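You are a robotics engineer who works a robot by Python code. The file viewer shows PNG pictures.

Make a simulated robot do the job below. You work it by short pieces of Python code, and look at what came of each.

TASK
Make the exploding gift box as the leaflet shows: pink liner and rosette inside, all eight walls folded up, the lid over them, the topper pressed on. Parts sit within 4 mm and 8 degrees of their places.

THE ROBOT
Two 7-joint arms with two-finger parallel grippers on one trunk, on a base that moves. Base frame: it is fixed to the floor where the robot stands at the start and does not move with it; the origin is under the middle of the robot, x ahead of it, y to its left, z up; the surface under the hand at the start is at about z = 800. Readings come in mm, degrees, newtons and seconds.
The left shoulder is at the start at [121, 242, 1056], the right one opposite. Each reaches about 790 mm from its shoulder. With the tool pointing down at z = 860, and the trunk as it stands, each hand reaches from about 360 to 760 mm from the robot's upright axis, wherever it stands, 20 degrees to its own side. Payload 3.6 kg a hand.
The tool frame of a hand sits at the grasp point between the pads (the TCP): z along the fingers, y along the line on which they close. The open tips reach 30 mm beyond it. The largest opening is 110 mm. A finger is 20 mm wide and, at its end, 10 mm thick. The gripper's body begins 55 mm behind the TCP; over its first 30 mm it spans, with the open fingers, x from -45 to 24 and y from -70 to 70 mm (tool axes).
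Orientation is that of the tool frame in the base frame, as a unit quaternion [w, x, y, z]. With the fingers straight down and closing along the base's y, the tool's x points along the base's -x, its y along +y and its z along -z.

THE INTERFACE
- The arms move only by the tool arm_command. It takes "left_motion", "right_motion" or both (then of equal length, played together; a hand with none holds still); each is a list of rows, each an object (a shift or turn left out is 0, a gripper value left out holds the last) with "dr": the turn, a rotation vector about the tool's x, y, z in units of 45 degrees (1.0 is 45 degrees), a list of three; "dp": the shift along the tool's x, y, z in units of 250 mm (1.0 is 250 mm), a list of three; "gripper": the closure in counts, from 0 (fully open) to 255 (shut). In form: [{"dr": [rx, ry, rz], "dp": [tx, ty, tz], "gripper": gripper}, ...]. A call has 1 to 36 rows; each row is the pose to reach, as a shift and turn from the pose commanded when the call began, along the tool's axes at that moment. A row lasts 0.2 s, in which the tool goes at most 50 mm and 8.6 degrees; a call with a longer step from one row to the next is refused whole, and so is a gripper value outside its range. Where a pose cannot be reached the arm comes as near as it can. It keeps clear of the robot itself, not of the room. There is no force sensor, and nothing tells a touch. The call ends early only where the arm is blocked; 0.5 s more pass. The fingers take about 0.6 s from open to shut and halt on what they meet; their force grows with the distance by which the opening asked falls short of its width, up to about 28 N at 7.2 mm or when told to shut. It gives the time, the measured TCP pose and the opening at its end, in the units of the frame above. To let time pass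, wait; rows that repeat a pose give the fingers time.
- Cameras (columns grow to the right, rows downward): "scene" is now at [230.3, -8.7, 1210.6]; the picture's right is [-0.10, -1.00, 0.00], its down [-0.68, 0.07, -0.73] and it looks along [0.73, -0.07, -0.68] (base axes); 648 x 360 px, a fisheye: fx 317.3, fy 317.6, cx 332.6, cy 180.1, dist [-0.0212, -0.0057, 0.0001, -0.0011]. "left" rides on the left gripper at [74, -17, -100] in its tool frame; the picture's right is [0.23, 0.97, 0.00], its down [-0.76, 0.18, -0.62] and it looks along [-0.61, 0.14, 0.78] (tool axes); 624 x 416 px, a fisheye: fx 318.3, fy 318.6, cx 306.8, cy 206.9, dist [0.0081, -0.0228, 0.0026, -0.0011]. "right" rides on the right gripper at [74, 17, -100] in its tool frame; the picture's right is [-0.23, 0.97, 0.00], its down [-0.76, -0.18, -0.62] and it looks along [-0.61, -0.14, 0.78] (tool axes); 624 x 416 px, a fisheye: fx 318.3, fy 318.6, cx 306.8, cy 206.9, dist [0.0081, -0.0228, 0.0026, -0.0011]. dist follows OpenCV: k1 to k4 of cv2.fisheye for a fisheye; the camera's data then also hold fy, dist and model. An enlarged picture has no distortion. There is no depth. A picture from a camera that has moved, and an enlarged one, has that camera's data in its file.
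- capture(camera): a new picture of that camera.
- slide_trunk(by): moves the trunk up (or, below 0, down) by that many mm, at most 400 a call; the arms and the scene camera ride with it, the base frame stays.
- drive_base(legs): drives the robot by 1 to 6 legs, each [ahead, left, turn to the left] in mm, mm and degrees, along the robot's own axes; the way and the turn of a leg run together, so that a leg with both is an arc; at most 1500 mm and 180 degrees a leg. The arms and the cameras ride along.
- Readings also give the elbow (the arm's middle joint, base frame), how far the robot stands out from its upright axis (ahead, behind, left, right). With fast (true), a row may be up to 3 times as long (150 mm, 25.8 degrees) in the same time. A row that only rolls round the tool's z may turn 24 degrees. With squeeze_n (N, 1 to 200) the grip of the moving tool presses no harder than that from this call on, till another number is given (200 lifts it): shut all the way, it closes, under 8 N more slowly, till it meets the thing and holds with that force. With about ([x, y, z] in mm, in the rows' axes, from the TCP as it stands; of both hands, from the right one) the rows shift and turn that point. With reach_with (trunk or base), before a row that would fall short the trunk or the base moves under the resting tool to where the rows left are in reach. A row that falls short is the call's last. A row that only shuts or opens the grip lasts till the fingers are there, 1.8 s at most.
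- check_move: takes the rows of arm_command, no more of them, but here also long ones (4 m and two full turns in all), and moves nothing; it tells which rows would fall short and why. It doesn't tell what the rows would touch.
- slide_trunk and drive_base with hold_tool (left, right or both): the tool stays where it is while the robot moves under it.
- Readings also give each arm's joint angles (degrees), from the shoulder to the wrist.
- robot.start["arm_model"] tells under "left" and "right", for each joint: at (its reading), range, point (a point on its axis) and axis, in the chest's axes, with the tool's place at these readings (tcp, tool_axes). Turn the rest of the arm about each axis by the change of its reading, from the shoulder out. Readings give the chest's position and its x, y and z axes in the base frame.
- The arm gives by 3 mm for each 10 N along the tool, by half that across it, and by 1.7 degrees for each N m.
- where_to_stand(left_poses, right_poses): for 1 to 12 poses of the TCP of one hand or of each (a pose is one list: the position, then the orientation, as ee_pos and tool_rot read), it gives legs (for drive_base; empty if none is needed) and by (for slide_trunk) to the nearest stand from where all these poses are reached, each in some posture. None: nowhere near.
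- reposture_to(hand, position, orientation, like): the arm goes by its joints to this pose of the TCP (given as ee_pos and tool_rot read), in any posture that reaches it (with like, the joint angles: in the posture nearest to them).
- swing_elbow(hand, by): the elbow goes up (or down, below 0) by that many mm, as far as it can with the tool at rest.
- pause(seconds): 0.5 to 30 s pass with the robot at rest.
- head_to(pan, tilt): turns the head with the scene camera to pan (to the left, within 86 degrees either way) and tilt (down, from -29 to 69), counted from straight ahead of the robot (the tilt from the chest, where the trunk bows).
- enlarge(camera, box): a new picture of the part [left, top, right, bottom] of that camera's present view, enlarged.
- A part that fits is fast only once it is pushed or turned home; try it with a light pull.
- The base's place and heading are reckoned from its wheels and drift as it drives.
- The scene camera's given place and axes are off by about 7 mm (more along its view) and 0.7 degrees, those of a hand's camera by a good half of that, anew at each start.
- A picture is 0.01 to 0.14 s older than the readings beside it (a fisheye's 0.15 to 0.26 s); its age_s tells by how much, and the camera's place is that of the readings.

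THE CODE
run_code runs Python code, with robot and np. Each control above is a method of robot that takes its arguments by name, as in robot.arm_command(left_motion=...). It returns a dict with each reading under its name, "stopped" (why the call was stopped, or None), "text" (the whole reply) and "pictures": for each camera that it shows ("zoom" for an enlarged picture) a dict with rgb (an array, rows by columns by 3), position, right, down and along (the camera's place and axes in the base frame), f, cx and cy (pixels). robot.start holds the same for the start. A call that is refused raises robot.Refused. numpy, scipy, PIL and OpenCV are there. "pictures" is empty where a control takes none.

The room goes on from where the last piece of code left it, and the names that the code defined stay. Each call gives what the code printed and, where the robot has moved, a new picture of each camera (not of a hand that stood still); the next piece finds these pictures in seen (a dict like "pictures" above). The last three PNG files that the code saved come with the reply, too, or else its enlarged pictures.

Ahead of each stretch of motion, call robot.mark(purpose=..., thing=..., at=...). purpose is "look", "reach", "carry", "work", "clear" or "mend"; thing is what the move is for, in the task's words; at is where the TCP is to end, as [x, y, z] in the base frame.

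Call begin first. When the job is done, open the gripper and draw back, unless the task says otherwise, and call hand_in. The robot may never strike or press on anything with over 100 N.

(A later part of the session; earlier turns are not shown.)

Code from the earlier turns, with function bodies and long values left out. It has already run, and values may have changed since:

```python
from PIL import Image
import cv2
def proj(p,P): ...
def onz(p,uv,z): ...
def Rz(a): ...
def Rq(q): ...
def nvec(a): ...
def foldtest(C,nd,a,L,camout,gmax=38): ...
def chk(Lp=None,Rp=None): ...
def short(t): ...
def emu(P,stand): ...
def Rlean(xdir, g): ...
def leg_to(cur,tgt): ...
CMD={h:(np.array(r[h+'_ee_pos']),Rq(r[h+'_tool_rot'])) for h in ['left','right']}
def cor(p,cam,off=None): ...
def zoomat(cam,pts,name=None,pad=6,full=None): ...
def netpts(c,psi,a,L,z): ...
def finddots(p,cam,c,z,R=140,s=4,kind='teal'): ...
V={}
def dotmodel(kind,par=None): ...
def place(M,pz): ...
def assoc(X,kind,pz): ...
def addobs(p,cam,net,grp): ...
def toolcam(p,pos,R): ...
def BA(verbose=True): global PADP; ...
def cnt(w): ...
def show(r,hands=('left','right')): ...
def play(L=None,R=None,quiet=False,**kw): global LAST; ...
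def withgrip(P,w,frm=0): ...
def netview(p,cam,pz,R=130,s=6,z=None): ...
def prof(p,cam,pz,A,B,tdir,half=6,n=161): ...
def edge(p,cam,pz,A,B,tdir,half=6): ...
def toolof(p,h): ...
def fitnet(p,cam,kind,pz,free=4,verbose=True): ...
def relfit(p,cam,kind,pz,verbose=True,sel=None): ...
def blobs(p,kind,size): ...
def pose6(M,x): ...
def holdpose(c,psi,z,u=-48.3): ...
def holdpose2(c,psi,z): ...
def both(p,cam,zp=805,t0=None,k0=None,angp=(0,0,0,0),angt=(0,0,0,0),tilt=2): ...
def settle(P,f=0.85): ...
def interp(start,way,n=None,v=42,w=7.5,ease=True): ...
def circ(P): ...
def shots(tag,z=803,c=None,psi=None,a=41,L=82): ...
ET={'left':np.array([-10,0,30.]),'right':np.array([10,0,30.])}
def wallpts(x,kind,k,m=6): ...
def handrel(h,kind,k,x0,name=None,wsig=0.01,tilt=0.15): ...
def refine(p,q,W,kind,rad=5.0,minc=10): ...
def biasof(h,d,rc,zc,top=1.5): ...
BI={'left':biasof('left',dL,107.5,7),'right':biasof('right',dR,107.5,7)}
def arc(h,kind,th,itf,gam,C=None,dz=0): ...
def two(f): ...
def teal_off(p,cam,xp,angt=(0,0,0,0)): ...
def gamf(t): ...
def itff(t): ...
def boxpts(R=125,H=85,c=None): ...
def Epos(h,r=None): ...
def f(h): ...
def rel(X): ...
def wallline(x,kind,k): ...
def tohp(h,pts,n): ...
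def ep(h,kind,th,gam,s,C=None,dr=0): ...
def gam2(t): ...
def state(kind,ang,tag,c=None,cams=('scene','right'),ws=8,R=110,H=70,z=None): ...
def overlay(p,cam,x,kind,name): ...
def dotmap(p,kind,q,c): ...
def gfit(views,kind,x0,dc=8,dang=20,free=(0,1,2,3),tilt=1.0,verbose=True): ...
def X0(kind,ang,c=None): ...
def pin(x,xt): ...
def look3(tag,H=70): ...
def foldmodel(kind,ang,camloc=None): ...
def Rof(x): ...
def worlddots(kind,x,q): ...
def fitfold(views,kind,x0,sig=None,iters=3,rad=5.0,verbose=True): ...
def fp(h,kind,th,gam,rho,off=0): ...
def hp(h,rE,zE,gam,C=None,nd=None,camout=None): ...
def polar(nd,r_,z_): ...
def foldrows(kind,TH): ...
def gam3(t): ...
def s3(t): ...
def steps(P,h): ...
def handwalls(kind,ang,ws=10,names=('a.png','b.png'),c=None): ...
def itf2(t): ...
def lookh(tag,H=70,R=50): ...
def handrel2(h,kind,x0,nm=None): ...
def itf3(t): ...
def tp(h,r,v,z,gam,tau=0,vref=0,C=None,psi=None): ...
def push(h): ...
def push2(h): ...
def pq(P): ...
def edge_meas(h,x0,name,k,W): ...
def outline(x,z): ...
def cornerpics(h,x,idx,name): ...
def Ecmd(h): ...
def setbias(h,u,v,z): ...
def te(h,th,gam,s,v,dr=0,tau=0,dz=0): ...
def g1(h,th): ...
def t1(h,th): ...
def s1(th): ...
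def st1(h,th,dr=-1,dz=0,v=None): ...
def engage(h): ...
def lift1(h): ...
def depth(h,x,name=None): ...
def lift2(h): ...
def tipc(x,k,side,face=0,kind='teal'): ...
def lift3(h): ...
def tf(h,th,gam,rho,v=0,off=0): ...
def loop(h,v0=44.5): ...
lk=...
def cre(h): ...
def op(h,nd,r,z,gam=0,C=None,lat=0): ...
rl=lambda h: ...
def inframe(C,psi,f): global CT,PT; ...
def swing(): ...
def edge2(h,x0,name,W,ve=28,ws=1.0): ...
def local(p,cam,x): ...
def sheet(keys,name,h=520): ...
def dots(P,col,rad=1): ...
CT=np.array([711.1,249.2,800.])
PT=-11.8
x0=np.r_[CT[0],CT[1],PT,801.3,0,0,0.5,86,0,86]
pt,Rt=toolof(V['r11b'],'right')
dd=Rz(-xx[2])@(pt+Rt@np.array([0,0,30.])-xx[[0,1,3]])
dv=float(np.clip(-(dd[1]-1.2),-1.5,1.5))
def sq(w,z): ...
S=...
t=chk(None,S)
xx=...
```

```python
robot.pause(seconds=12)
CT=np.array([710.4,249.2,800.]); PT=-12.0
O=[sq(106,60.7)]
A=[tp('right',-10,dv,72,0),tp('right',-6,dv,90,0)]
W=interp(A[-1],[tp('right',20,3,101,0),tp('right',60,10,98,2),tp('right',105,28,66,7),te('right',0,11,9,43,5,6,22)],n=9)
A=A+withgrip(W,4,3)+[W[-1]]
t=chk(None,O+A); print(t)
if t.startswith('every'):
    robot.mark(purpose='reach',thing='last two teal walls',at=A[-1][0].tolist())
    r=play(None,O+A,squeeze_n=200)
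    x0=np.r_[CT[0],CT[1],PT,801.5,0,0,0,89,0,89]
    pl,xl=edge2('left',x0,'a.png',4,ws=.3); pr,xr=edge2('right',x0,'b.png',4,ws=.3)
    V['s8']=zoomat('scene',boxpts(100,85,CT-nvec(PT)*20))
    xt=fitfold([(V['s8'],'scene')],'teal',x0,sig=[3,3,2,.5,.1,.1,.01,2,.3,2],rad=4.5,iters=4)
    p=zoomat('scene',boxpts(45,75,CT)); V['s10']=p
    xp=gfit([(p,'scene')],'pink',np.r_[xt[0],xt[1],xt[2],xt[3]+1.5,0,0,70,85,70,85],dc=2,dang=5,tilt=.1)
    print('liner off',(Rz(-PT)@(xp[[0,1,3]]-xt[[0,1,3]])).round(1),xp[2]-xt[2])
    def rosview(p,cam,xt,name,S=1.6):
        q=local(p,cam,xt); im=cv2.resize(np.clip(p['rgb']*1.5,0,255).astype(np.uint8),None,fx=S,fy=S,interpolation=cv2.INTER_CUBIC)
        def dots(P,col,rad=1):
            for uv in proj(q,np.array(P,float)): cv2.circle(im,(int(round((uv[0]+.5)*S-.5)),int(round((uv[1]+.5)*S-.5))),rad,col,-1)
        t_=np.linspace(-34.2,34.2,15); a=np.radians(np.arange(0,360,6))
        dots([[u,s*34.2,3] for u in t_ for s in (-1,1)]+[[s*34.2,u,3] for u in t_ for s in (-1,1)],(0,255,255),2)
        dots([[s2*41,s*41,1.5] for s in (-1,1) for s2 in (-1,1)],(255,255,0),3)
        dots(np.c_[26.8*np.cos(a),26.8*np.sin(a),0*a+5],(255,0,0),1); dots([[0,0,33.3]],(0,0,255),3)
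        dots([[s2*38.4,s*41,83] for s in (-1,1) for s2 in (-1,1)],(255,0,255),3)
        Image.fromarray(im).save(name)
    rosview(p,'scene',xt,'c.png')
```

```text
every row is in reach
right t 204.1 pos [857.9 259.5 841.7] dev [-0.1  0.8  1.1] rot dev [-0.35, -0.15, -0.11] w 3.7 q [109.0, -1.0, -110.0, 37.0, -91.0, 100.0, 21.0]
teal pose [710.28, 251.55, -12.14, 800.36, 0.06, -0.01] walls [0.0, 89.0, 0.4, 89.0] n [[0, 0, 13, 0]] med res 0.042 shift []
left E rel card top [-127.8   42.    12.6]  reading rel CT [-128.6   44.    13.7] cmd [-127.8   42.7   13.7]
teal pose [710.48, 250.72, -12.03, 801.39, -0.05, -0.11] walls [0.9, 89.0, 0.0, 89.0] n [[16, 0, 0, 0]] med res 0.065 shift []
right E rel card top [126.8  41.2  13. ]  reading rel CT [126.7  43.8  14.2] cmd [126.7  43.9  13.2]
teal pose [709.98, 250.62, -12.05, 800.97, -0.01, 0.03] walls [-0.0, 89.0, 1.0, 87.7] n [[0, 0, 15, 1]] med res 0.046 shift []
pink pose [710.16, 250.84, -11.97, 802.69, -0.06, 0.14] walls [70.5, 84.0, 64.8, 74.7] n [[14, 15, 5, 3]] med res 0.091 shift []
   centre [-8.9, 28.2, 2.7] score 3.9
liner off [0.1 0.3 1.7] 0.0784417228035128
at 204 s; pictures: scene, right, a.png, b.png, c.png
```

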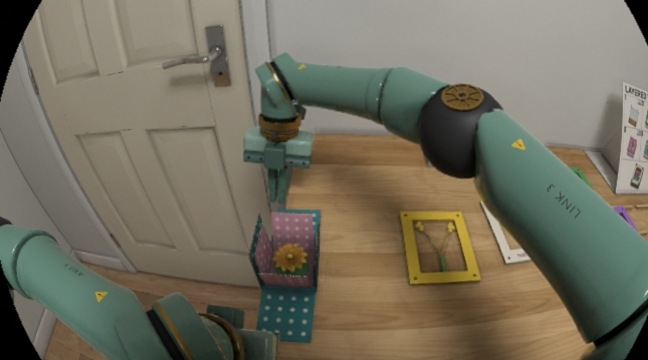

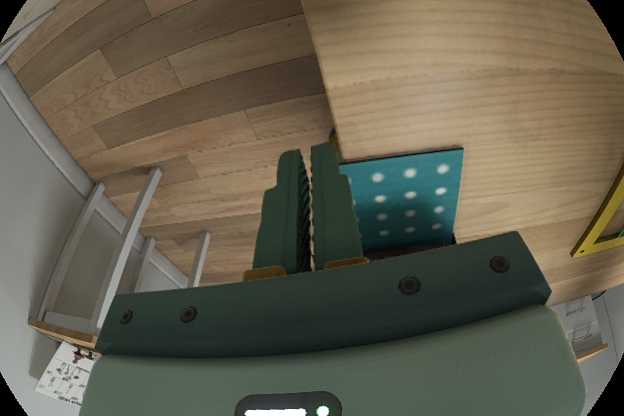

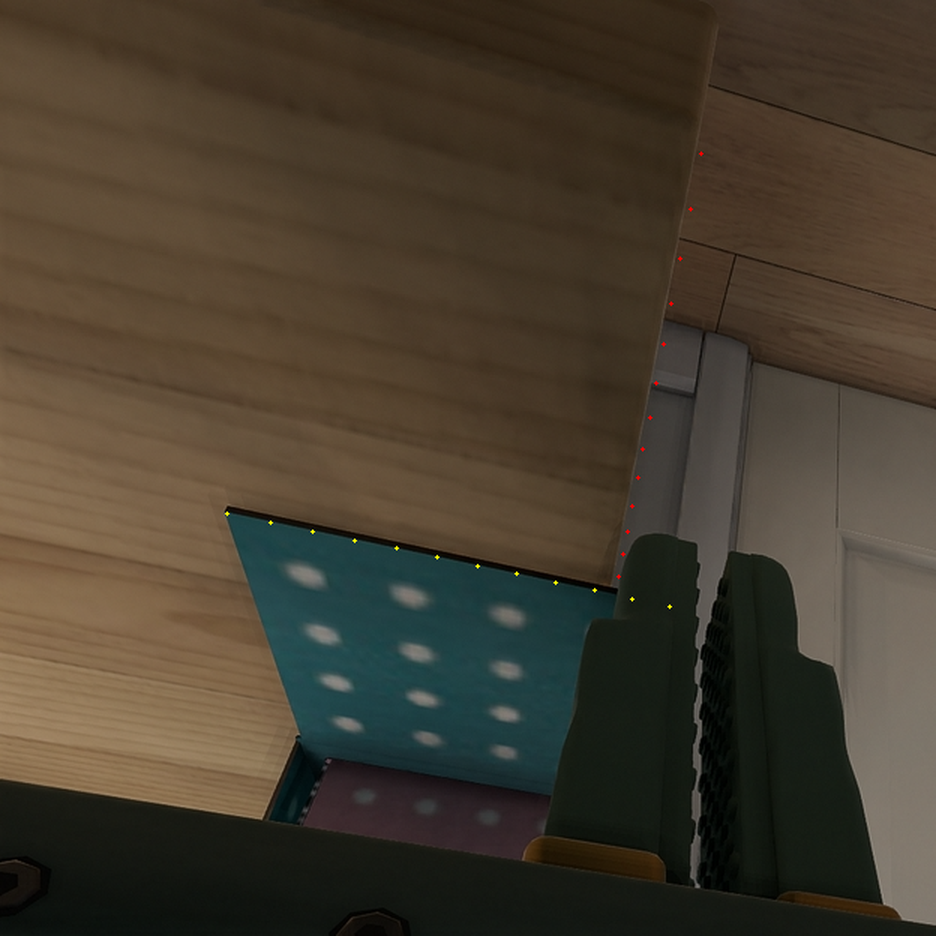

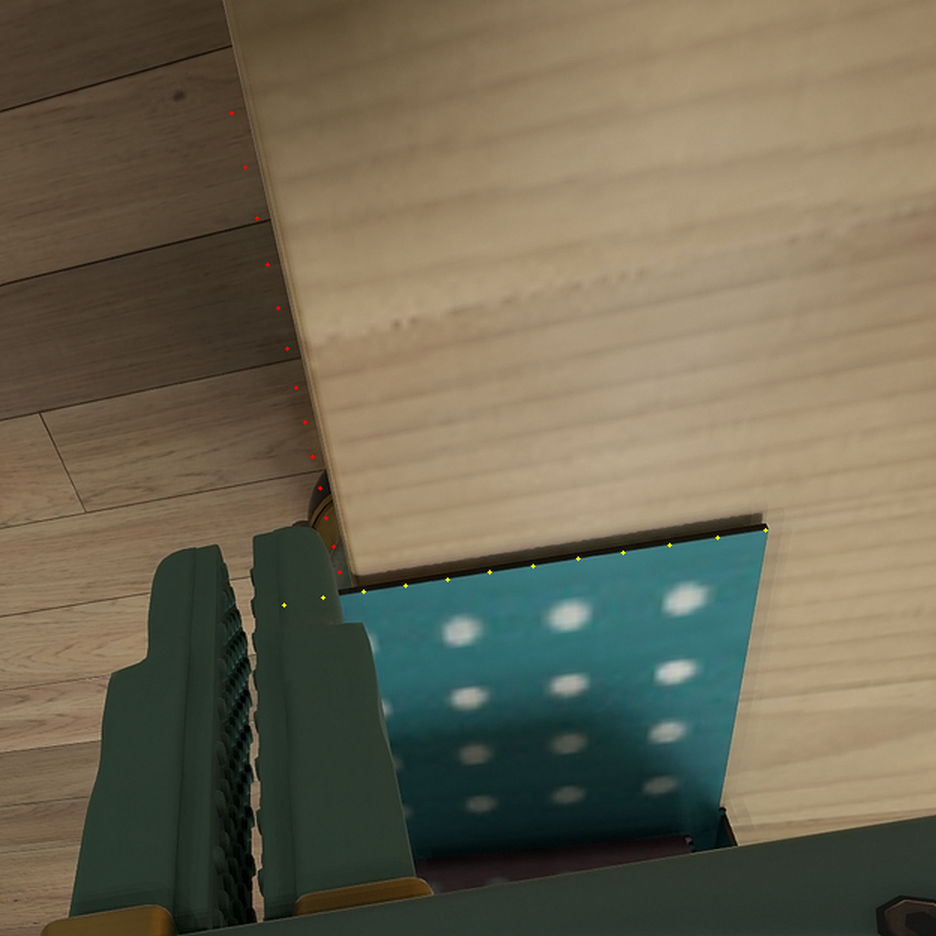

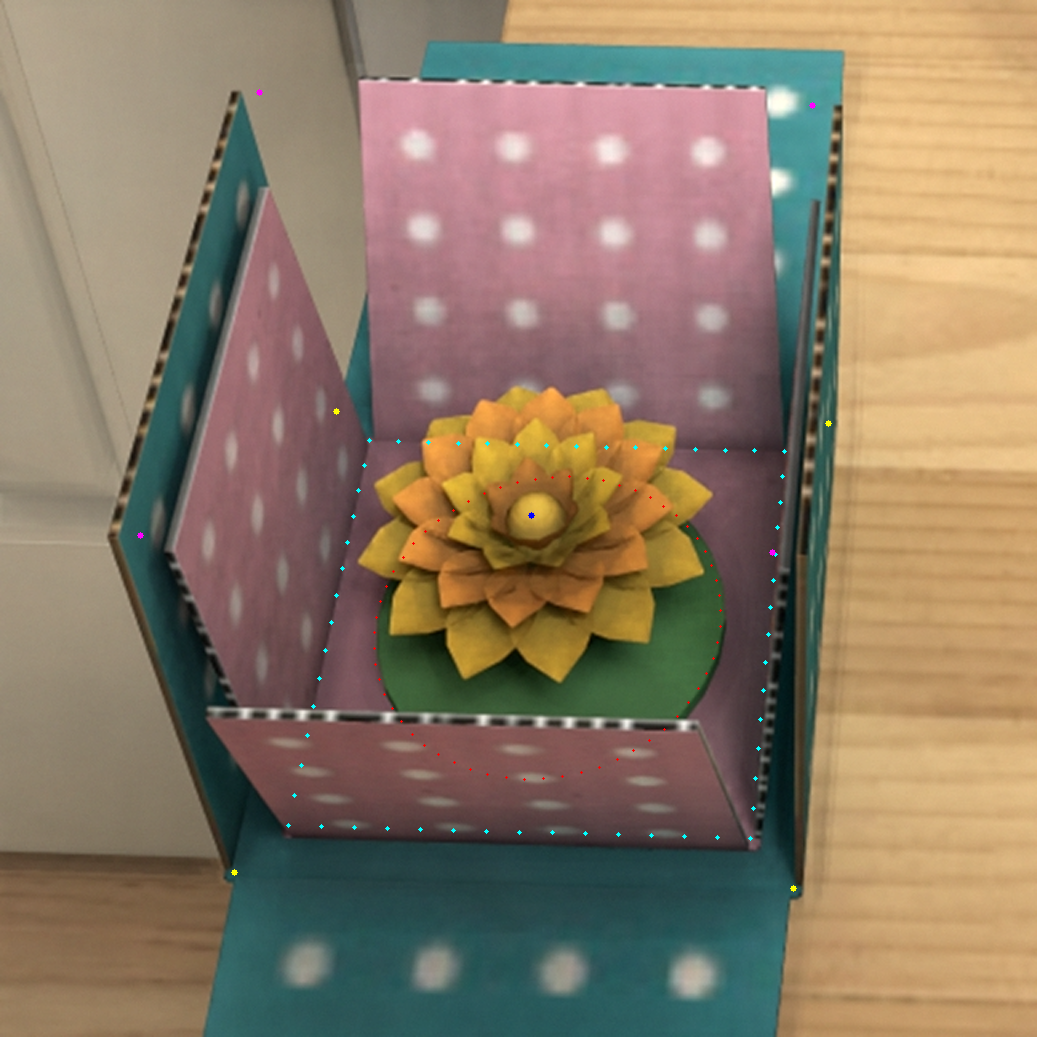

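```python
CT=np.array([710.2,250.9,800.]); PT=-12.06
setbias('left',-127.0,41.2,13.0); setbias('right',125.2,40.0,13.0)
V1={'left':41.8,'right':41.0}
def g1(h,th): return float(np.interp(th,[0,3,9,15,25,35,45],[22,22,20,15,8,2,0] if h=='left' else [11,11,11,11,9,5,2]))
def engage(h):
    d0=8 if h=='left' else 5
    return [st1(h,0,d0-0.5,19),st1(h,0,d0-1,12),st1(h,0,d0-2,5),st1(h,0,3.2,1),st1(h,0,1.2,0),st1(h,0,-0.7,0)]
def liftA(h):
    return [st1(h,t,dr=d) for t,d in ((1,-1.3),(3,-1.5),(6,-1.7),(10,-1.9),(15,-2),(20,-2),(26,-2.2),(32,-2.2),(38,-2.2),(43,-2.2),(46,-2.2),(46.5,-2.2))]
f=lambda h:engage(h)+liftA(h)
t=chk(f('left'),f('right')); print(t)
if t.startswith('every'):
    robot.mark(purpose='work',thing='last two teal walls',at=f('right')[-1][0].tolist())
    r=play(**two(f))
    V['lu1']=zoomat('left',boxpts(60,70,CT-nvec(PT)*60),'a.png');V['ru1']=zoomat('right',boxpts(60,70,CT+nvec(PT)*60),'b.png');V['su1']=zoomat('scene',boxpts(100,85,CT),'c.png')
    for h in CMD: print(h,(Rz(-PT)@(Epos(h)-CT)).round(1),(Rz(-PT)@(Ecmd(h)+BI[h]-CT)).round(1))
```

```text
left BI [ 0.8 -2.8  0.3]
right BI [-2.5 -1.2 -0.2]
every row is in reach
left t 207.8 pos [614.8 316.3 876.3] dev [ 0.5 -0.5  0.9] rot dev [-0.22, 0.14, 0.13] w 3.5 q [107.0, 22.0, -89.0, 120.0, 127.0, -111.0, 116.0]
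right t 207.8 pos [826.4 270.4 876.4] dev [0.8 0.5 0.8] rot dev [0.24, -0.07, -0.12] w 3.7 q [118.0, 3.0, -111.0, 59.0, -96.0, 96.0, 40.0]
left [-97.   43.9  46.3] [-96.2  41.8  45.8]
right [98.5 43.5 46.8] [95.7 41.  45.8]
at 208 s; pictures: scene, right, left, a.png, b.png, c.png
```

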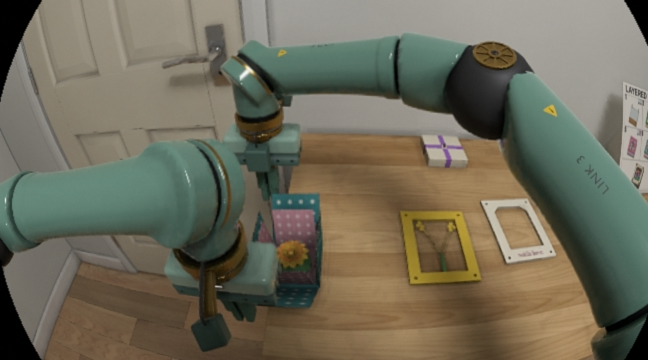

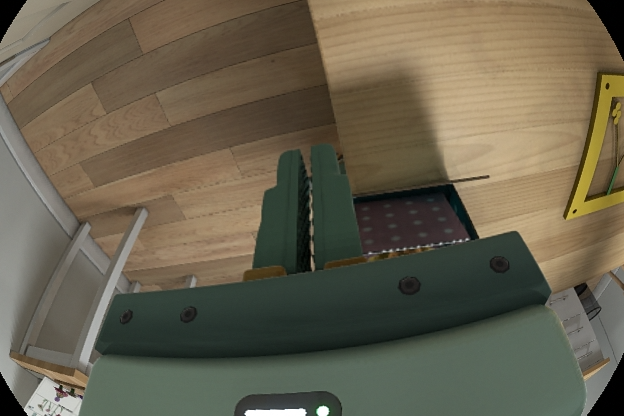

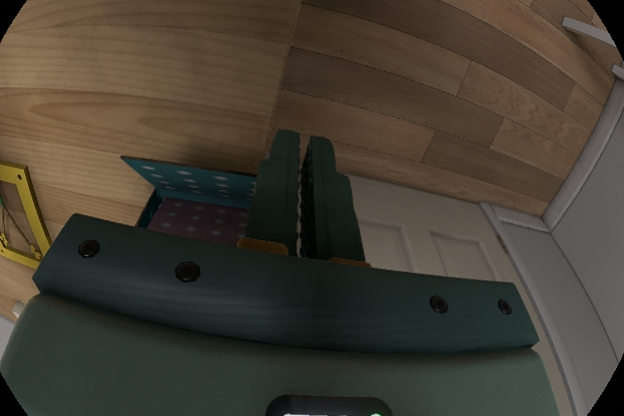

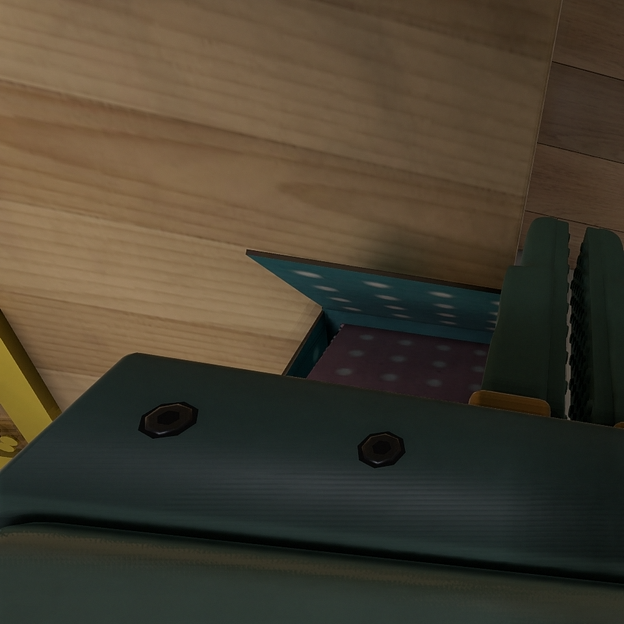

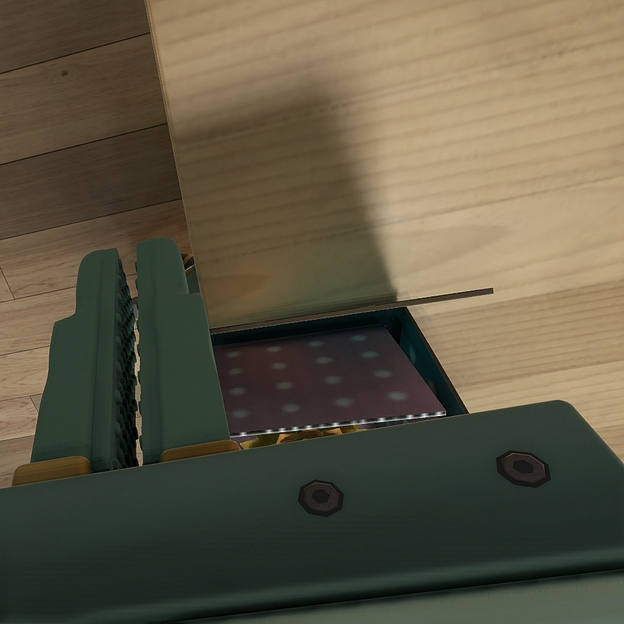

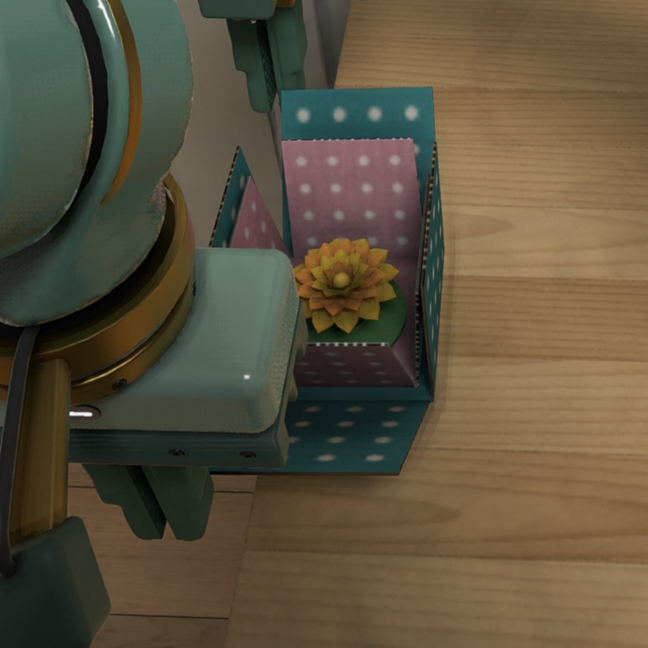

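```python
vs=[(V['su1'],'scene'),(V['lu1'],'left')]
xp=gfit([vs[0],(V['ru1'],'right')],'pink',np.r_[CT[0]+6,CT[1]-1,PT,802.8,0,0,70,84,70,84],dc=8,dang=3,tilt=.5); print((Rz(-PT)@(xp[[0,1,3]]-CT)).round(1))
x=gfit(vs,'teal',np.r_[xp[0],xp[1],xp[2],801.3,0,0,53,87.6,39,87.6],dc=1.5,dang=8,free=(0,2),tilt=.5); print((Rz(-PT)@(x[[0,1,3]]-CT)).round(1))
depth('left',x)
for a in (36,38,40,42):
    y=x.copy(); y[8]=a; print(a,proj(cor(V['su1'],'scene'),tipc(y,2,1,0.75)).round(0),(Rz(-PT)@(tipc(y,2,1,0.75)-CT)).round(1))
for a in (50,52,54,56):
    y=x.copy(); y[6]=a; print(a,proj(cor(V['ru1'],'right'),tipc(y,0,-1,0.75)).round(0),(Rz(-PT)@(tipc(y,0,-1,0.75)-CT)).round(1))
```

```text
pink pose [712.85, 245.88, -12.93, 806.09, -0.84, -3.78] walls [70.9, 84.1, 73.9, 78.2] n [[14, 3, 8, 0], [5, 0, 0, 1]] med res 0.081 shift [-4.1, 0.9, -13.3]
   centre [-5.3, 23.9, 6.1] score 2.9
[ 3.6 -4.4  6.1]
teal pose [712.21, 245.4, -12.12, 802.96, 1.07, -3.97] walls [57.0, 87.6, 42.5, 86.2] n [[0, 0, 10, 5], [0, 0, 16, 0]] med res 0.074 shift [1.1, -0.9, -1.4]
   centre [-5.8, 23.3, 3.0] score 3.3
[ 3.1 -5.   3. ]
teal pose [713.0, 244.37, -12.38, 802.44, 1.04, -3.82] walls [57.0, 87.6, 42.4, 86.2] n [[0, 1, 15, 0]] med res 0.025 shift []
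left wall end from E: gap -1.8, up the finger 9.9;  E v 47.1
36 [[399. 501.]] [-104.1  -39.9   54.6]
38 [[398. 494.]] [-102.4  -39.7   56.9]
40 [[398. 486.]] [-100.5  -39.5   59.1]
42 [[398. 478.]] [-98.6 -39.4  61.2]
50 [[485. 275.]] [ 98.8 -39.3  65.6]
52 [[487. 287.]] [ 96.6 -39.2  67.5]
54 [[489. 299.]] [ 94.3 -39.   69.3]
56 [[490. 311.]] [ 92.  -38.9  71. ]
at 208 s; pictures: 768_zoom.png
```

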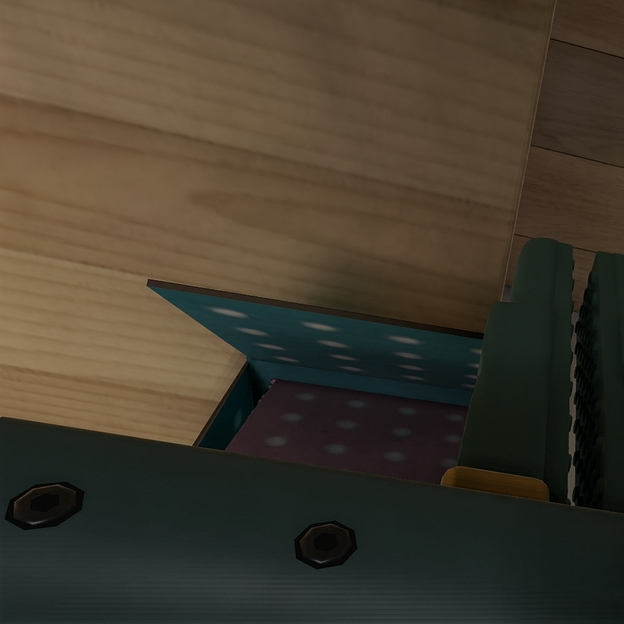

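```python
CT=CT+nvec(PT)*3.5
for h in CMD: print(h,(Rz(-PT)@(Epos(h)-CT)).round(1))
setbias('left',-100.8,41.8,46.3); setbias('right',93.0,41.0,46.5)
def liftB(h):
    d=[2,6,11,16,20,23,25,27,29,31,33,34,34]
    if h=='left': S=[(43.5,0,10),(44.5,2,10),(46.5,4,10),(50,5,10.3),(54,5,10.6),(58,5,11),(63,4,12),(68,3,13),(73,2,14.5),(78,1,16),(82,0,17),(85,0,17),(85,0,17)]
    else: S=[(52.5,2,18),(52.5,1,17.5),(53,0,17.5),(54,0,17.5),(55.5,0,17.5),(58.5,0,17.5),(63,0,17.5),(68,0,17.5),(73,0,17.5),(78,0,17.5),(82,0,17.5),(85,0,17.5),(85,0,17.5)]
    return [te(h,t,g,s,V1[h]-dd) for (t,g,s),dd in zip(S,d)]
t=chk(liftB('left'),liftB('right')); print(t)
for h in CMD: print(h,[(Rz(-PT)@(p+R@ET[h]+BI[h]-CT)).round(1).tolist() for p,R in liftB(h)[:4]])
if t.startswith('every'):
    r=play(**two(lambda h:liftB(h)[:6]+[liftB(h)[5]]))
    V['lu2']=zoomat('left',boxpts(60,70,CT-nvec(PT)*50-nvec(PT+90)*23),'a.png');V['ru2']=zoomat('right',boxpts(60,70,CT+nvec(PT)*50-nvec(PT+90)*23),'b.png');V['su2']=zoomat('scene',boxpts(100,85,CT),'c.png')
    for h in CMD: print(h,(Rz(-PT)@(Epos(h)-CT)).round(1),(Rz(-PT)@(Ecmd(h)+BI[h]-CT)).round(1))
    c=CT-nvec(PT+90)*23
    xp=gfit([(V['su2'],'scene'),(V['ru2'],'right'),(V['lu2'],'left')],'pink',np.r_[c[0],c[1],PT,802.8,0,0,70,84,70,84],dc=8,dang=3,tilt=2); print((Rz(-PT)@(xp[[0,1,3]]-CT)).round(1))
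```

```text
left [-100.5   43.9   46.3]
right [95.  43.5 46.8]
left BI [-0.3 -2.6  0.9]
right BI [-1.7 -1.4  0.5]
every row is in reach
left [[-101.4, 39.8, 46.9], [-100.1, 35.8, 48.0], [-97.7, 30.8, 50.0], [-93.8, 25.8, 53.1]]
right [[91.2, 39.0, 47.7], [91.6, 35.0, 48.2], [91.3, 30.0, 48.6], [90.2, 25.0, 49.5]]
left t 209.8 pos [623.4 291.1 887.7] dev [ 0.5 -0.3  0.3] rot dev [-0.06, -0.06, 0.11] w 3.5 q [108.0, 18.0, -88.0, 118.0, 124.0, -111.0, 120.0]
right t 209.8 pos [812.8 250.5 881.4] dev [ 1.   1.2 -1.2] rot dev [0.34, -0.04, -0.11] w 3.7 q [120.0, 9.0, -110.0, 71.0, -98.0, 93.0, 46.0]
left [-84.2  21.2  58.7] [-84.5  18.8  59.3]
right [86.9 21.2 51.4] [84.8 18.  53.1]
pink pose [709.01, 226.47, -13.81, 803.33, -0.52, -0.29] walls [70.5, 84.1, 73.5, 83.2] n [[12, 1, 6, 1], [3, 0, 0, 3], [0, 0, 10, 4]] med res 0.078 shift [0.8, -0.1, 0.7, 0.3, -0.4, 1.2]
   centre [-5.1, 4.1, 3.3] score 3.6
[  0.4 -24.1   3.3]
at 210 s; pictures: scene, right, left, a.png, b.png, c.png
```

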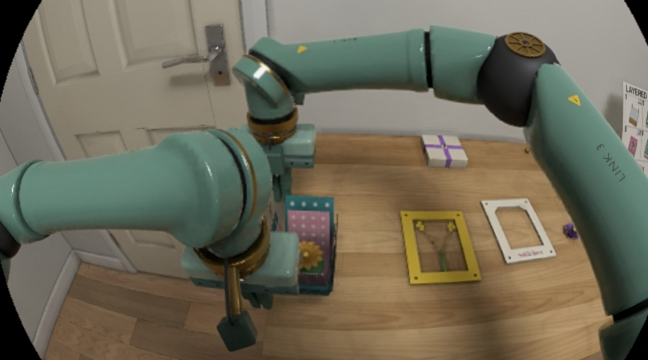

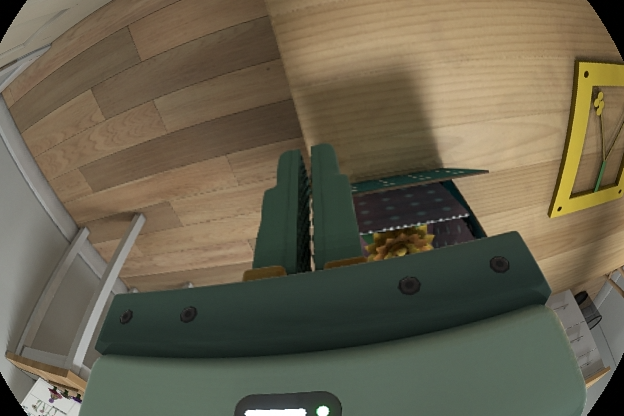

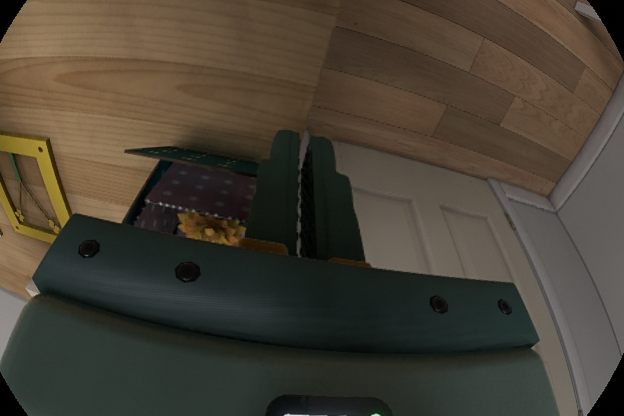

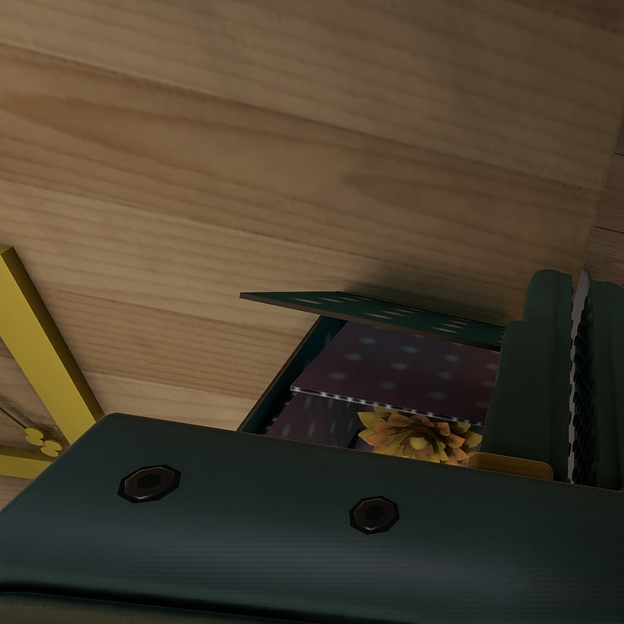

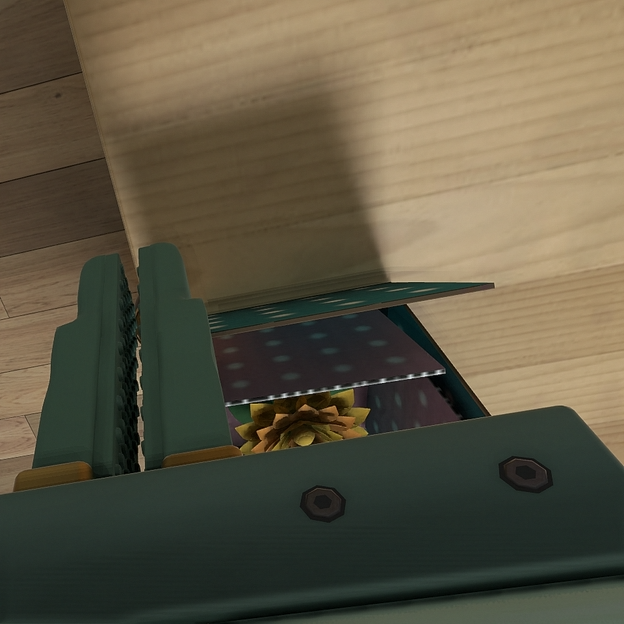

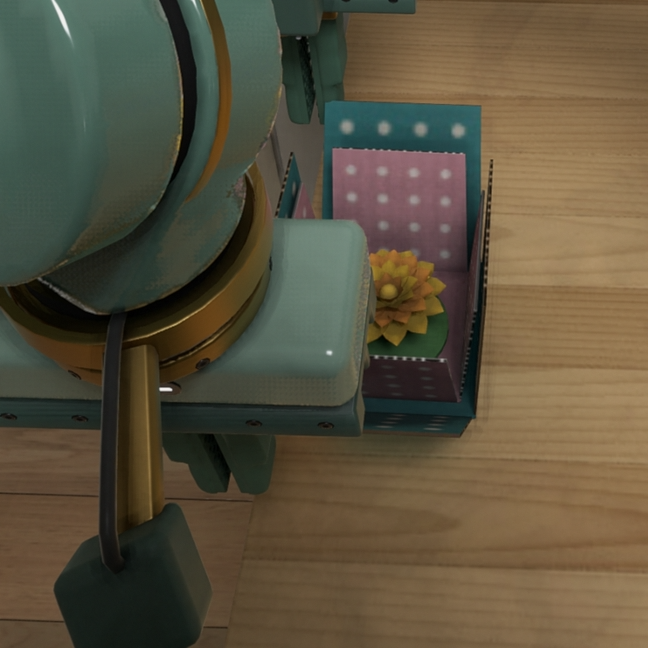

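```python
CT=CT-nvec(PT+90)*23.5
def liftC(h):
    if h=='left': S=[(60,5,11.3),(64,4,12),(69,3,13),(74,2,14.5),(79,1,16),(83,0,17),(86,0,17),(86,0,17)]; vv=[42.3]*8
    else: S=[(60,0,17.3),(64,0,17),(69,0,17),(74,0,17),(79,0,17),(83,0,17),(86,0,17),(86,0,17)]; vv=[41,40.5,40,39.5,39.5,39.5,39.5,39.5]
    return [te(h,t,g,s,v) for (t,g,s),v in zip(S,vv)]
t=chk(liftC('left'),liftC('right')); print(t)
if t.startswith('every'):
    r=play(**two(liftC))
    vs=lk('u3',85)
    x=gfit(vs,'teal',np.r_[CT[0],CT[1],-13.5,801.3,0,0,85,87.6,85,87.6],dc=5,dang=8,free=(0,2)); print((Rz(-PT)@(x[[0,1,3]]-CT)).round(1))
    for h in CMD: print(h,(Rz(-PT)@(Epos(h)-CT)).round(1),(Rz(-PT)@(Ecmd(h)+BI[h]-CT)).round(1))
```

```text
every row is in reach
left t 211.5 pos [661.7 282.2 896. ] dev [ 0.2 -1.   1. ] rot dev [0.33, -0.15, -0.11] w 3.5 q [109.0, 15.0, -87.0, 105.0, 130.0, -113.0, 111.0]
right t 211.5 pos [775.3 256.3 895.9] dev [0.3 1.2 0.5] rot dev [0.33, -0.15, -0.11] w 3.7 q [123.0, 11.0, -109.0, 81.0, -99.0, 93.0, 54.0]
teal pose [709.66, 225.28, -14.22, 801.57, -0.94, 0.11] walls [85.7, 87.6, 84.0, 87.6] n [[0, 0, 16, 0], [16, 0, 0, 0], [0, 0, 15, 0]] med res 0.059 shift [0.1, -1.1, 0.8, 1.2, -0.9, 0.1]
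   centre [-4.2, 3.1, 1.6] score 6.7
[ 1.3 -1.7  1.6]
left [-47.4  44.1  66. ] [-47.6  42.3  65.9]
right [49.1 42.6 65.9] [47.6 39.5 65.9]
at 212 s; pictures: scene, right, left, a.png, b.png, c.png
```

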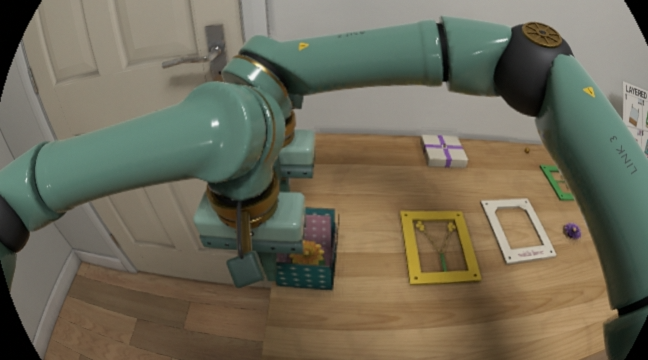

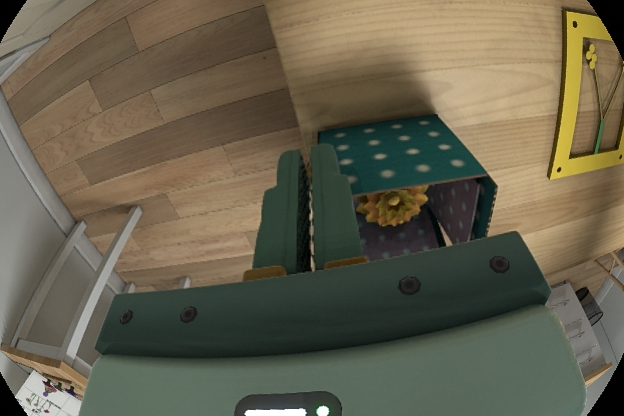

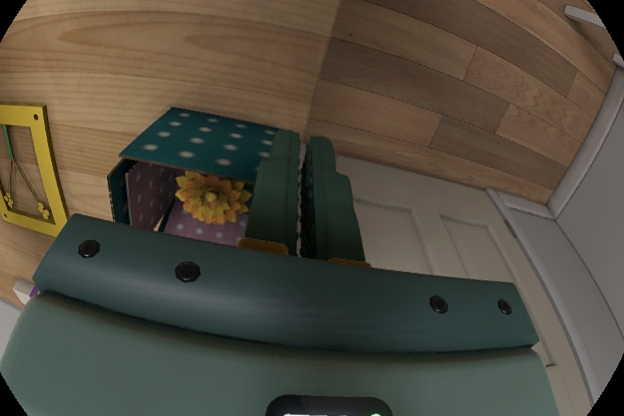

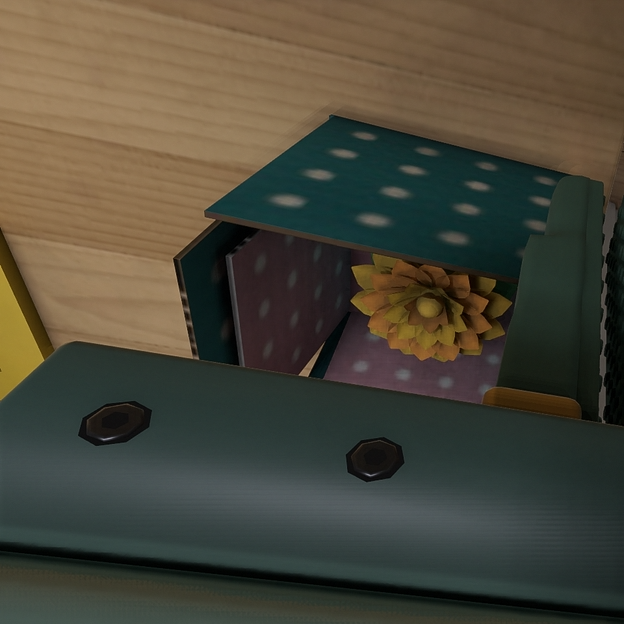

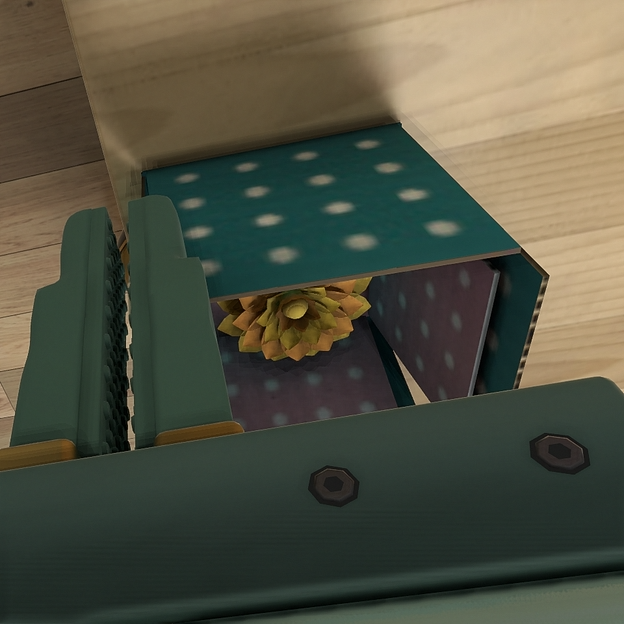

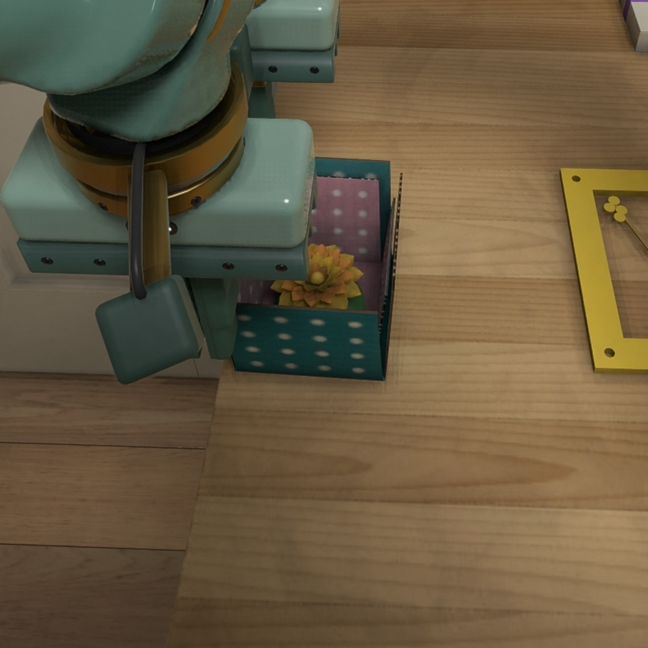

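```python
CT=np.array([709.6,225.3,800.]); PT=-14.1
BI['left']=np.array([0.3,-1.5,0.9]); BI['right']=np.array([-0.3,0.6,0.5])
def loop2(h):
    v0=float((Rz(-PT)@(Ecmd(h)+BI[h]-CT))[1])
    P=[te(h,t,0,s,v0) for t,s in ((79,17),(69,16.5),(59,15.5),(51,14))]
    Q=[te(h,48,0,13,v0-8),te(h,47,0,13,v0-24),te(h,48,0,13,6),te(h,51,0,14,0)]
    P+=withgrip(Q,26)
    P+=[te(h,t,g,s,0) for t,g,s in ((57,0,15),(64,0,16),(71,0,17),(77,1,17),(82,3,17))]
    return P+[tf(h,t,g,66,v=v) for t,g,v in ((86,7,-1),(90,11,-4),(93,14,-8),(96,16,-12),(98.5,18,-15.5),(101,20,-17.5),(102.5,21,-18),(102.5,21,-18))]
t=chk(loop2('left'),loop2('right')); print(t)
if t.startswith('every'):
    robot.pause(seconds=3)
    robot.mark(purpose='work',thing='last two teal walls',at=loop2('right')[-1][0].tolist())
    r=play(**two(loop2))
    CT=CT-nvec(PT+90)*18
    vs=lk('u4',85)
    x=gfit(vs,'teal',np.r_[CT[0],CT[1],PT,801.3,0,0,100,86,100,86],dc=8,dang=8,free=(0,2)); print((Rz(-PT)@(x[[0,1,3]]-CT)).round(1))
    for h in CMD: print(h,(Rz(-PT)@(Epos(h)-CT)).round(1),(Rz(-PT)@(Ecmd(h)+BI[h]-CT)).round(1))
```

```text
every row is in reach
left t 219.2 pos [657.9 221.3 889.4] dev [-0.9  0.4  0.5] rot dev [-0.0, -0.24, 0.09] w 25.7 q [106.0, 7.0, -88.0, 113.0, 105.0, -110.0, 122.0]
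right t 219.2 pos [751.8 196.3 890.6] dev [0.2 0.6 1.3] rot dev [0.07, 0.0, -0.05] w 26.0 q [119.0, 21.0, -108.0, 79.0, -87.0, 103.0, 39.0]
teal pose [703.65, 205.8, -14.18, 800.35, 0.31, 0.03] walls [100.0, 86.1, 102.7, 86.0] n [[0, 0, 3, 0], [0, 4, 0, 0], [0, 1, 8, 0]] med res 0.054 shift [-3.0, -2.1, -0.4, 0.4, -0.5, 0.5]
   centre [-6.1, -17.2, 0.3] score 1.6
[-1.  -2.4  0.3]
left [-29.    1.6  65.1] [-27.4  -0.   65.3]
right [27.9  0.2 66.2] [27.4  0.  65.3]
at 219 s; pictures: scene, right, left, a.png, b.png, c.png
```

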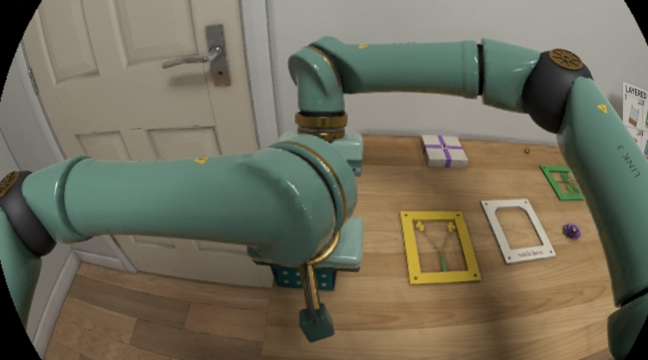

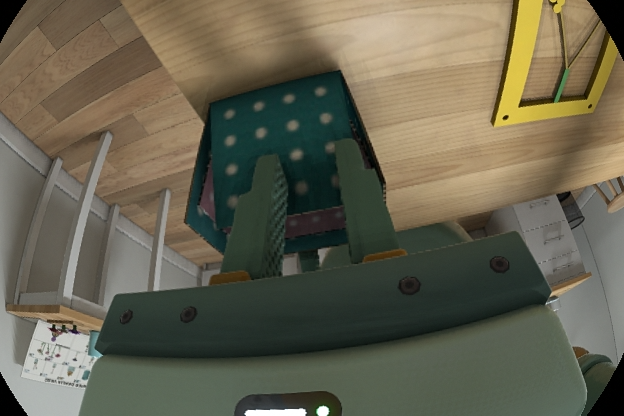

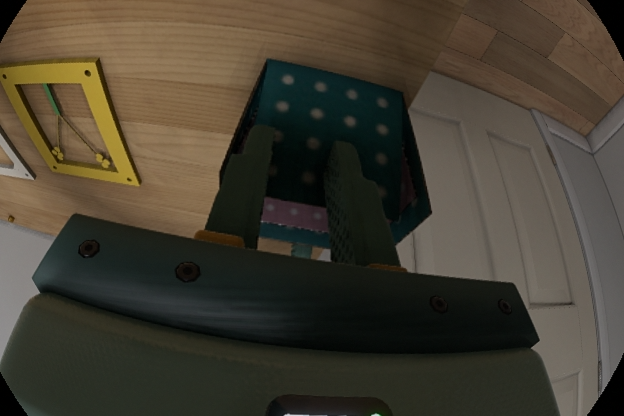

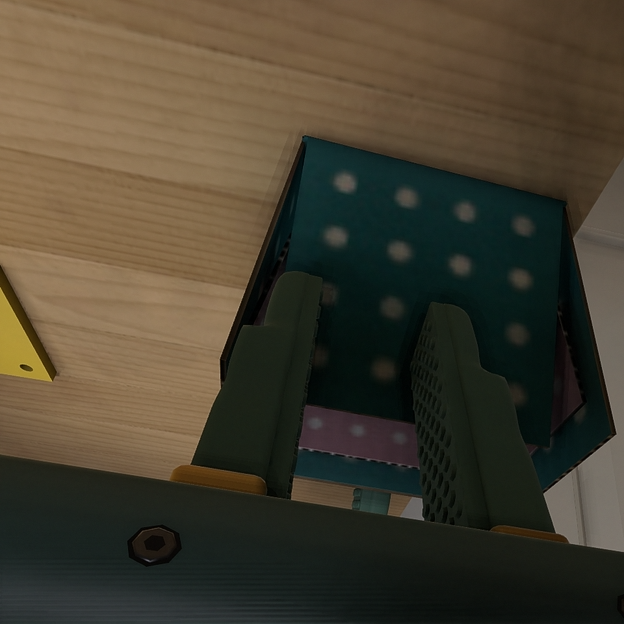

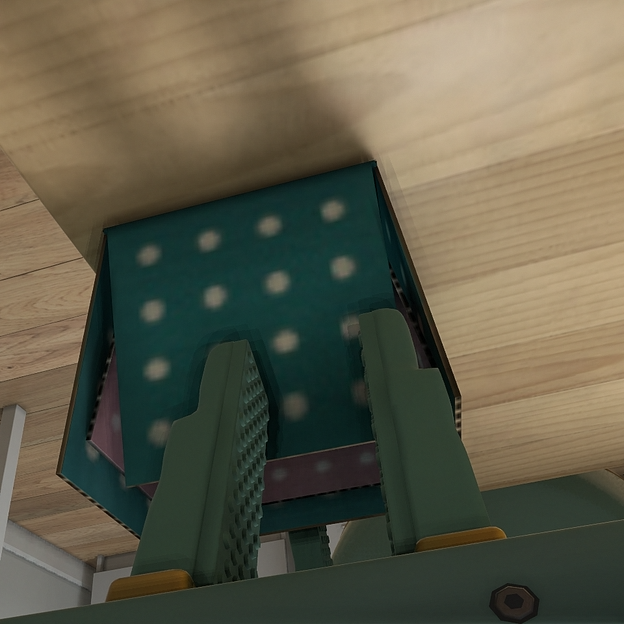

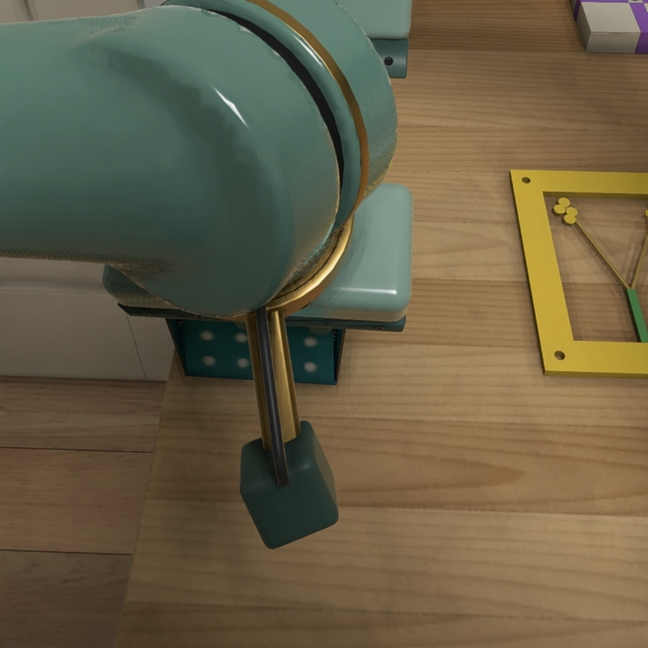

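```python
c=CT+nvec(PT+90)*11
x=gfit(vs,'teal',np.r_[c[0],c[1],PT,801.3,0,0,100,86,100,86],dc=6,dang=6,free=(0,2)); print((Rz(-PT)@(x[[0,1,3]]-CT)).round(1))
r=robot.pause(seconds=12); LAST=r
CL=np.array([943,-118,800.])
V['lid2']=zoomat('scene',boxpts(62,30,CL),'a.png')
V['top2']=zoomat('scene',boxpts(32,25,np.array([653,-305,800.])),'b.png')
```

```text
teal pose [708.01, 223.81, -14.11, 800.61, 0.33, 0.05] walls [103.8, 84.4, 102.8, 86.0] n [[0, 0, 5, 0], [14, 3, 0, 0], [1, 3, 11, 0]] med res 0.059 shift [3.3, -0.2, 1.9, 0.7, -0.5, 0.1]
   centre [-5.5, 1.3, 0.6] score 1.5
[-1.2 16.2  0.6]
at 231 s; pictures: scene, a.png, b.png
```

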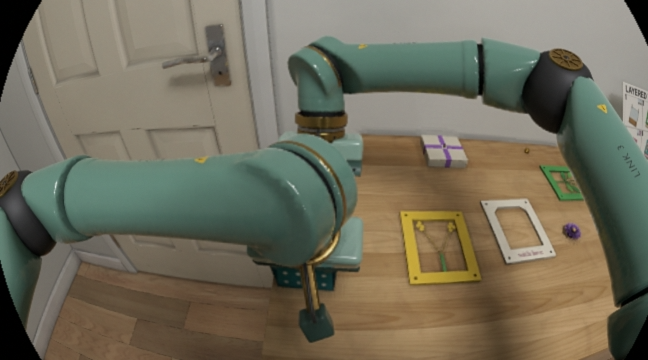

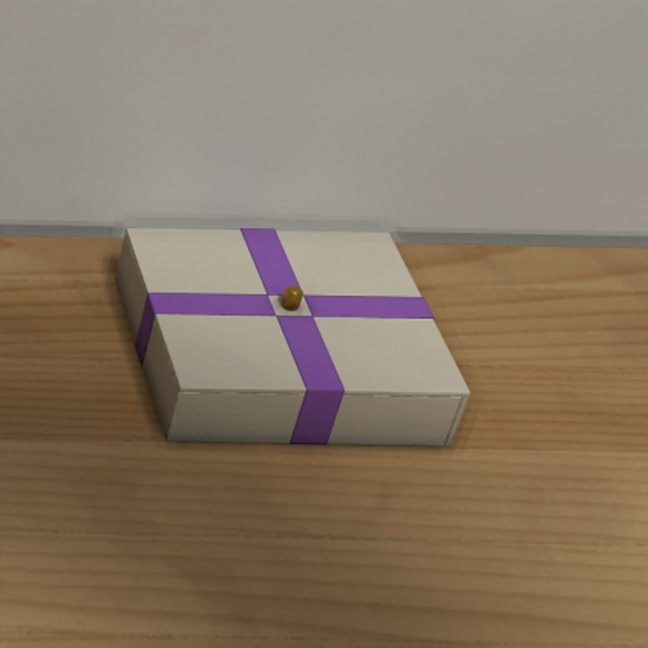

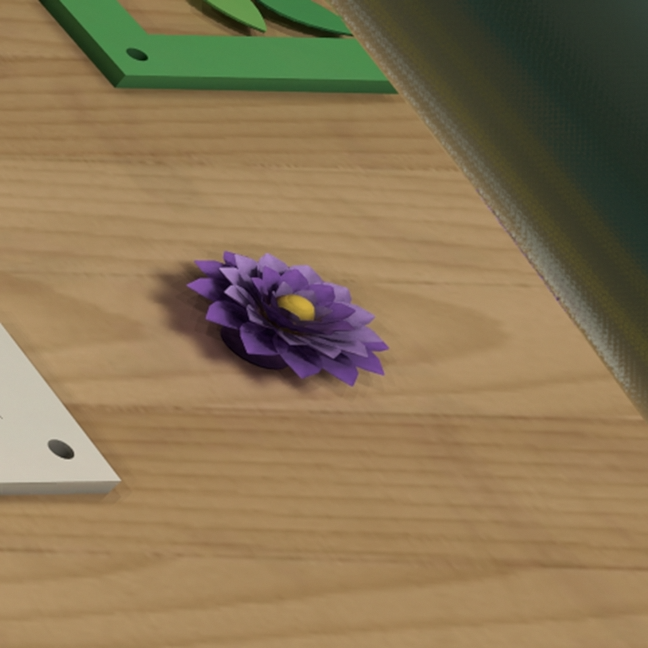

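```python
from scipy.optimize import least_squares
q=cor(V['lid2'],'scene')
top=np.array([(126,228),(389,233),(469.5,393),(179.5,388.5)]); bot=np.array([(115,277),(450,446),(167.5,439)])
def lidpts(y):
    c=np.array([y[0],y[1],800.]); R=Rz(y[2]); a=y[3]/2
    T=[c+R@np.array([su*a,sv*a,y[4]]) for su,sv in ((1,1),(1,-1),(-1,-1),(-1,1))]
    B=[c+R@np.array([su*a,sv*a,0]) for su,sv in ((1,1),(-1,-1),(-1,1))]
    return np.array(T+B)
s_=least_squares(lambda y:(proj(q,lidpts(y))-np.r_[top,bot]).ravel(),[943,-118,-12,91,21]); yl=s_.x; print(yl.round(2),s_.fun.round(1))
CL=np.array([yl[0],yl[1],800.]); PL_=yl[2]
for uv in ((0,237),(100,238),(420,244),(647,248)): print((Rz(-PL_)@(onz(q,uv,800)-CL)).round(1))
print('peg',(Rz(-PL_)@(onz(q,(292,306),800+yl[4])-CL)).round(1))
for z in (4,6,8,10): print(z,(Rz(-PL_)@(onz(q,(293,286),800+yl[4]+z)-CL)).round(1))
print('peg dia',21/q['f']*((CL-q['position'])@q['along']))
V['lid3']=zoomat('scene',np.array([CL+Rz(PL_)@np.array([a,b,c]) for a in (40,90) for b in (20,80) for c in (0,40)]),'a.png')
Image.fromarray(V['lid1']['rgb']).save('b.png')
```

```text
[ 942.4 -113.8  -12.    90.9   20.9] [ 0.4  0.4 -0.1 -0.1  0.5  0.5  0.3 -0.4  0.   0.8  0.2 -1.3 -1.3  0.2]
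[70.3 82.8  0. ]
[70.8 46.3  0. ]
[ 70.5 -69.4   0. ]
[  70.4 -151.     0. ]
peg [ 0.4 -1.  20.9]
4 [ 6.3 -1.7 24.9]
6 [ 3.4 -0.5 26.9]
8 [ 0.5  0.7 28.9]
10 [-2.4  1.9 30.9]
peg dia 7.124058747756303
at 231 s; pictures: a.png, b.png
```

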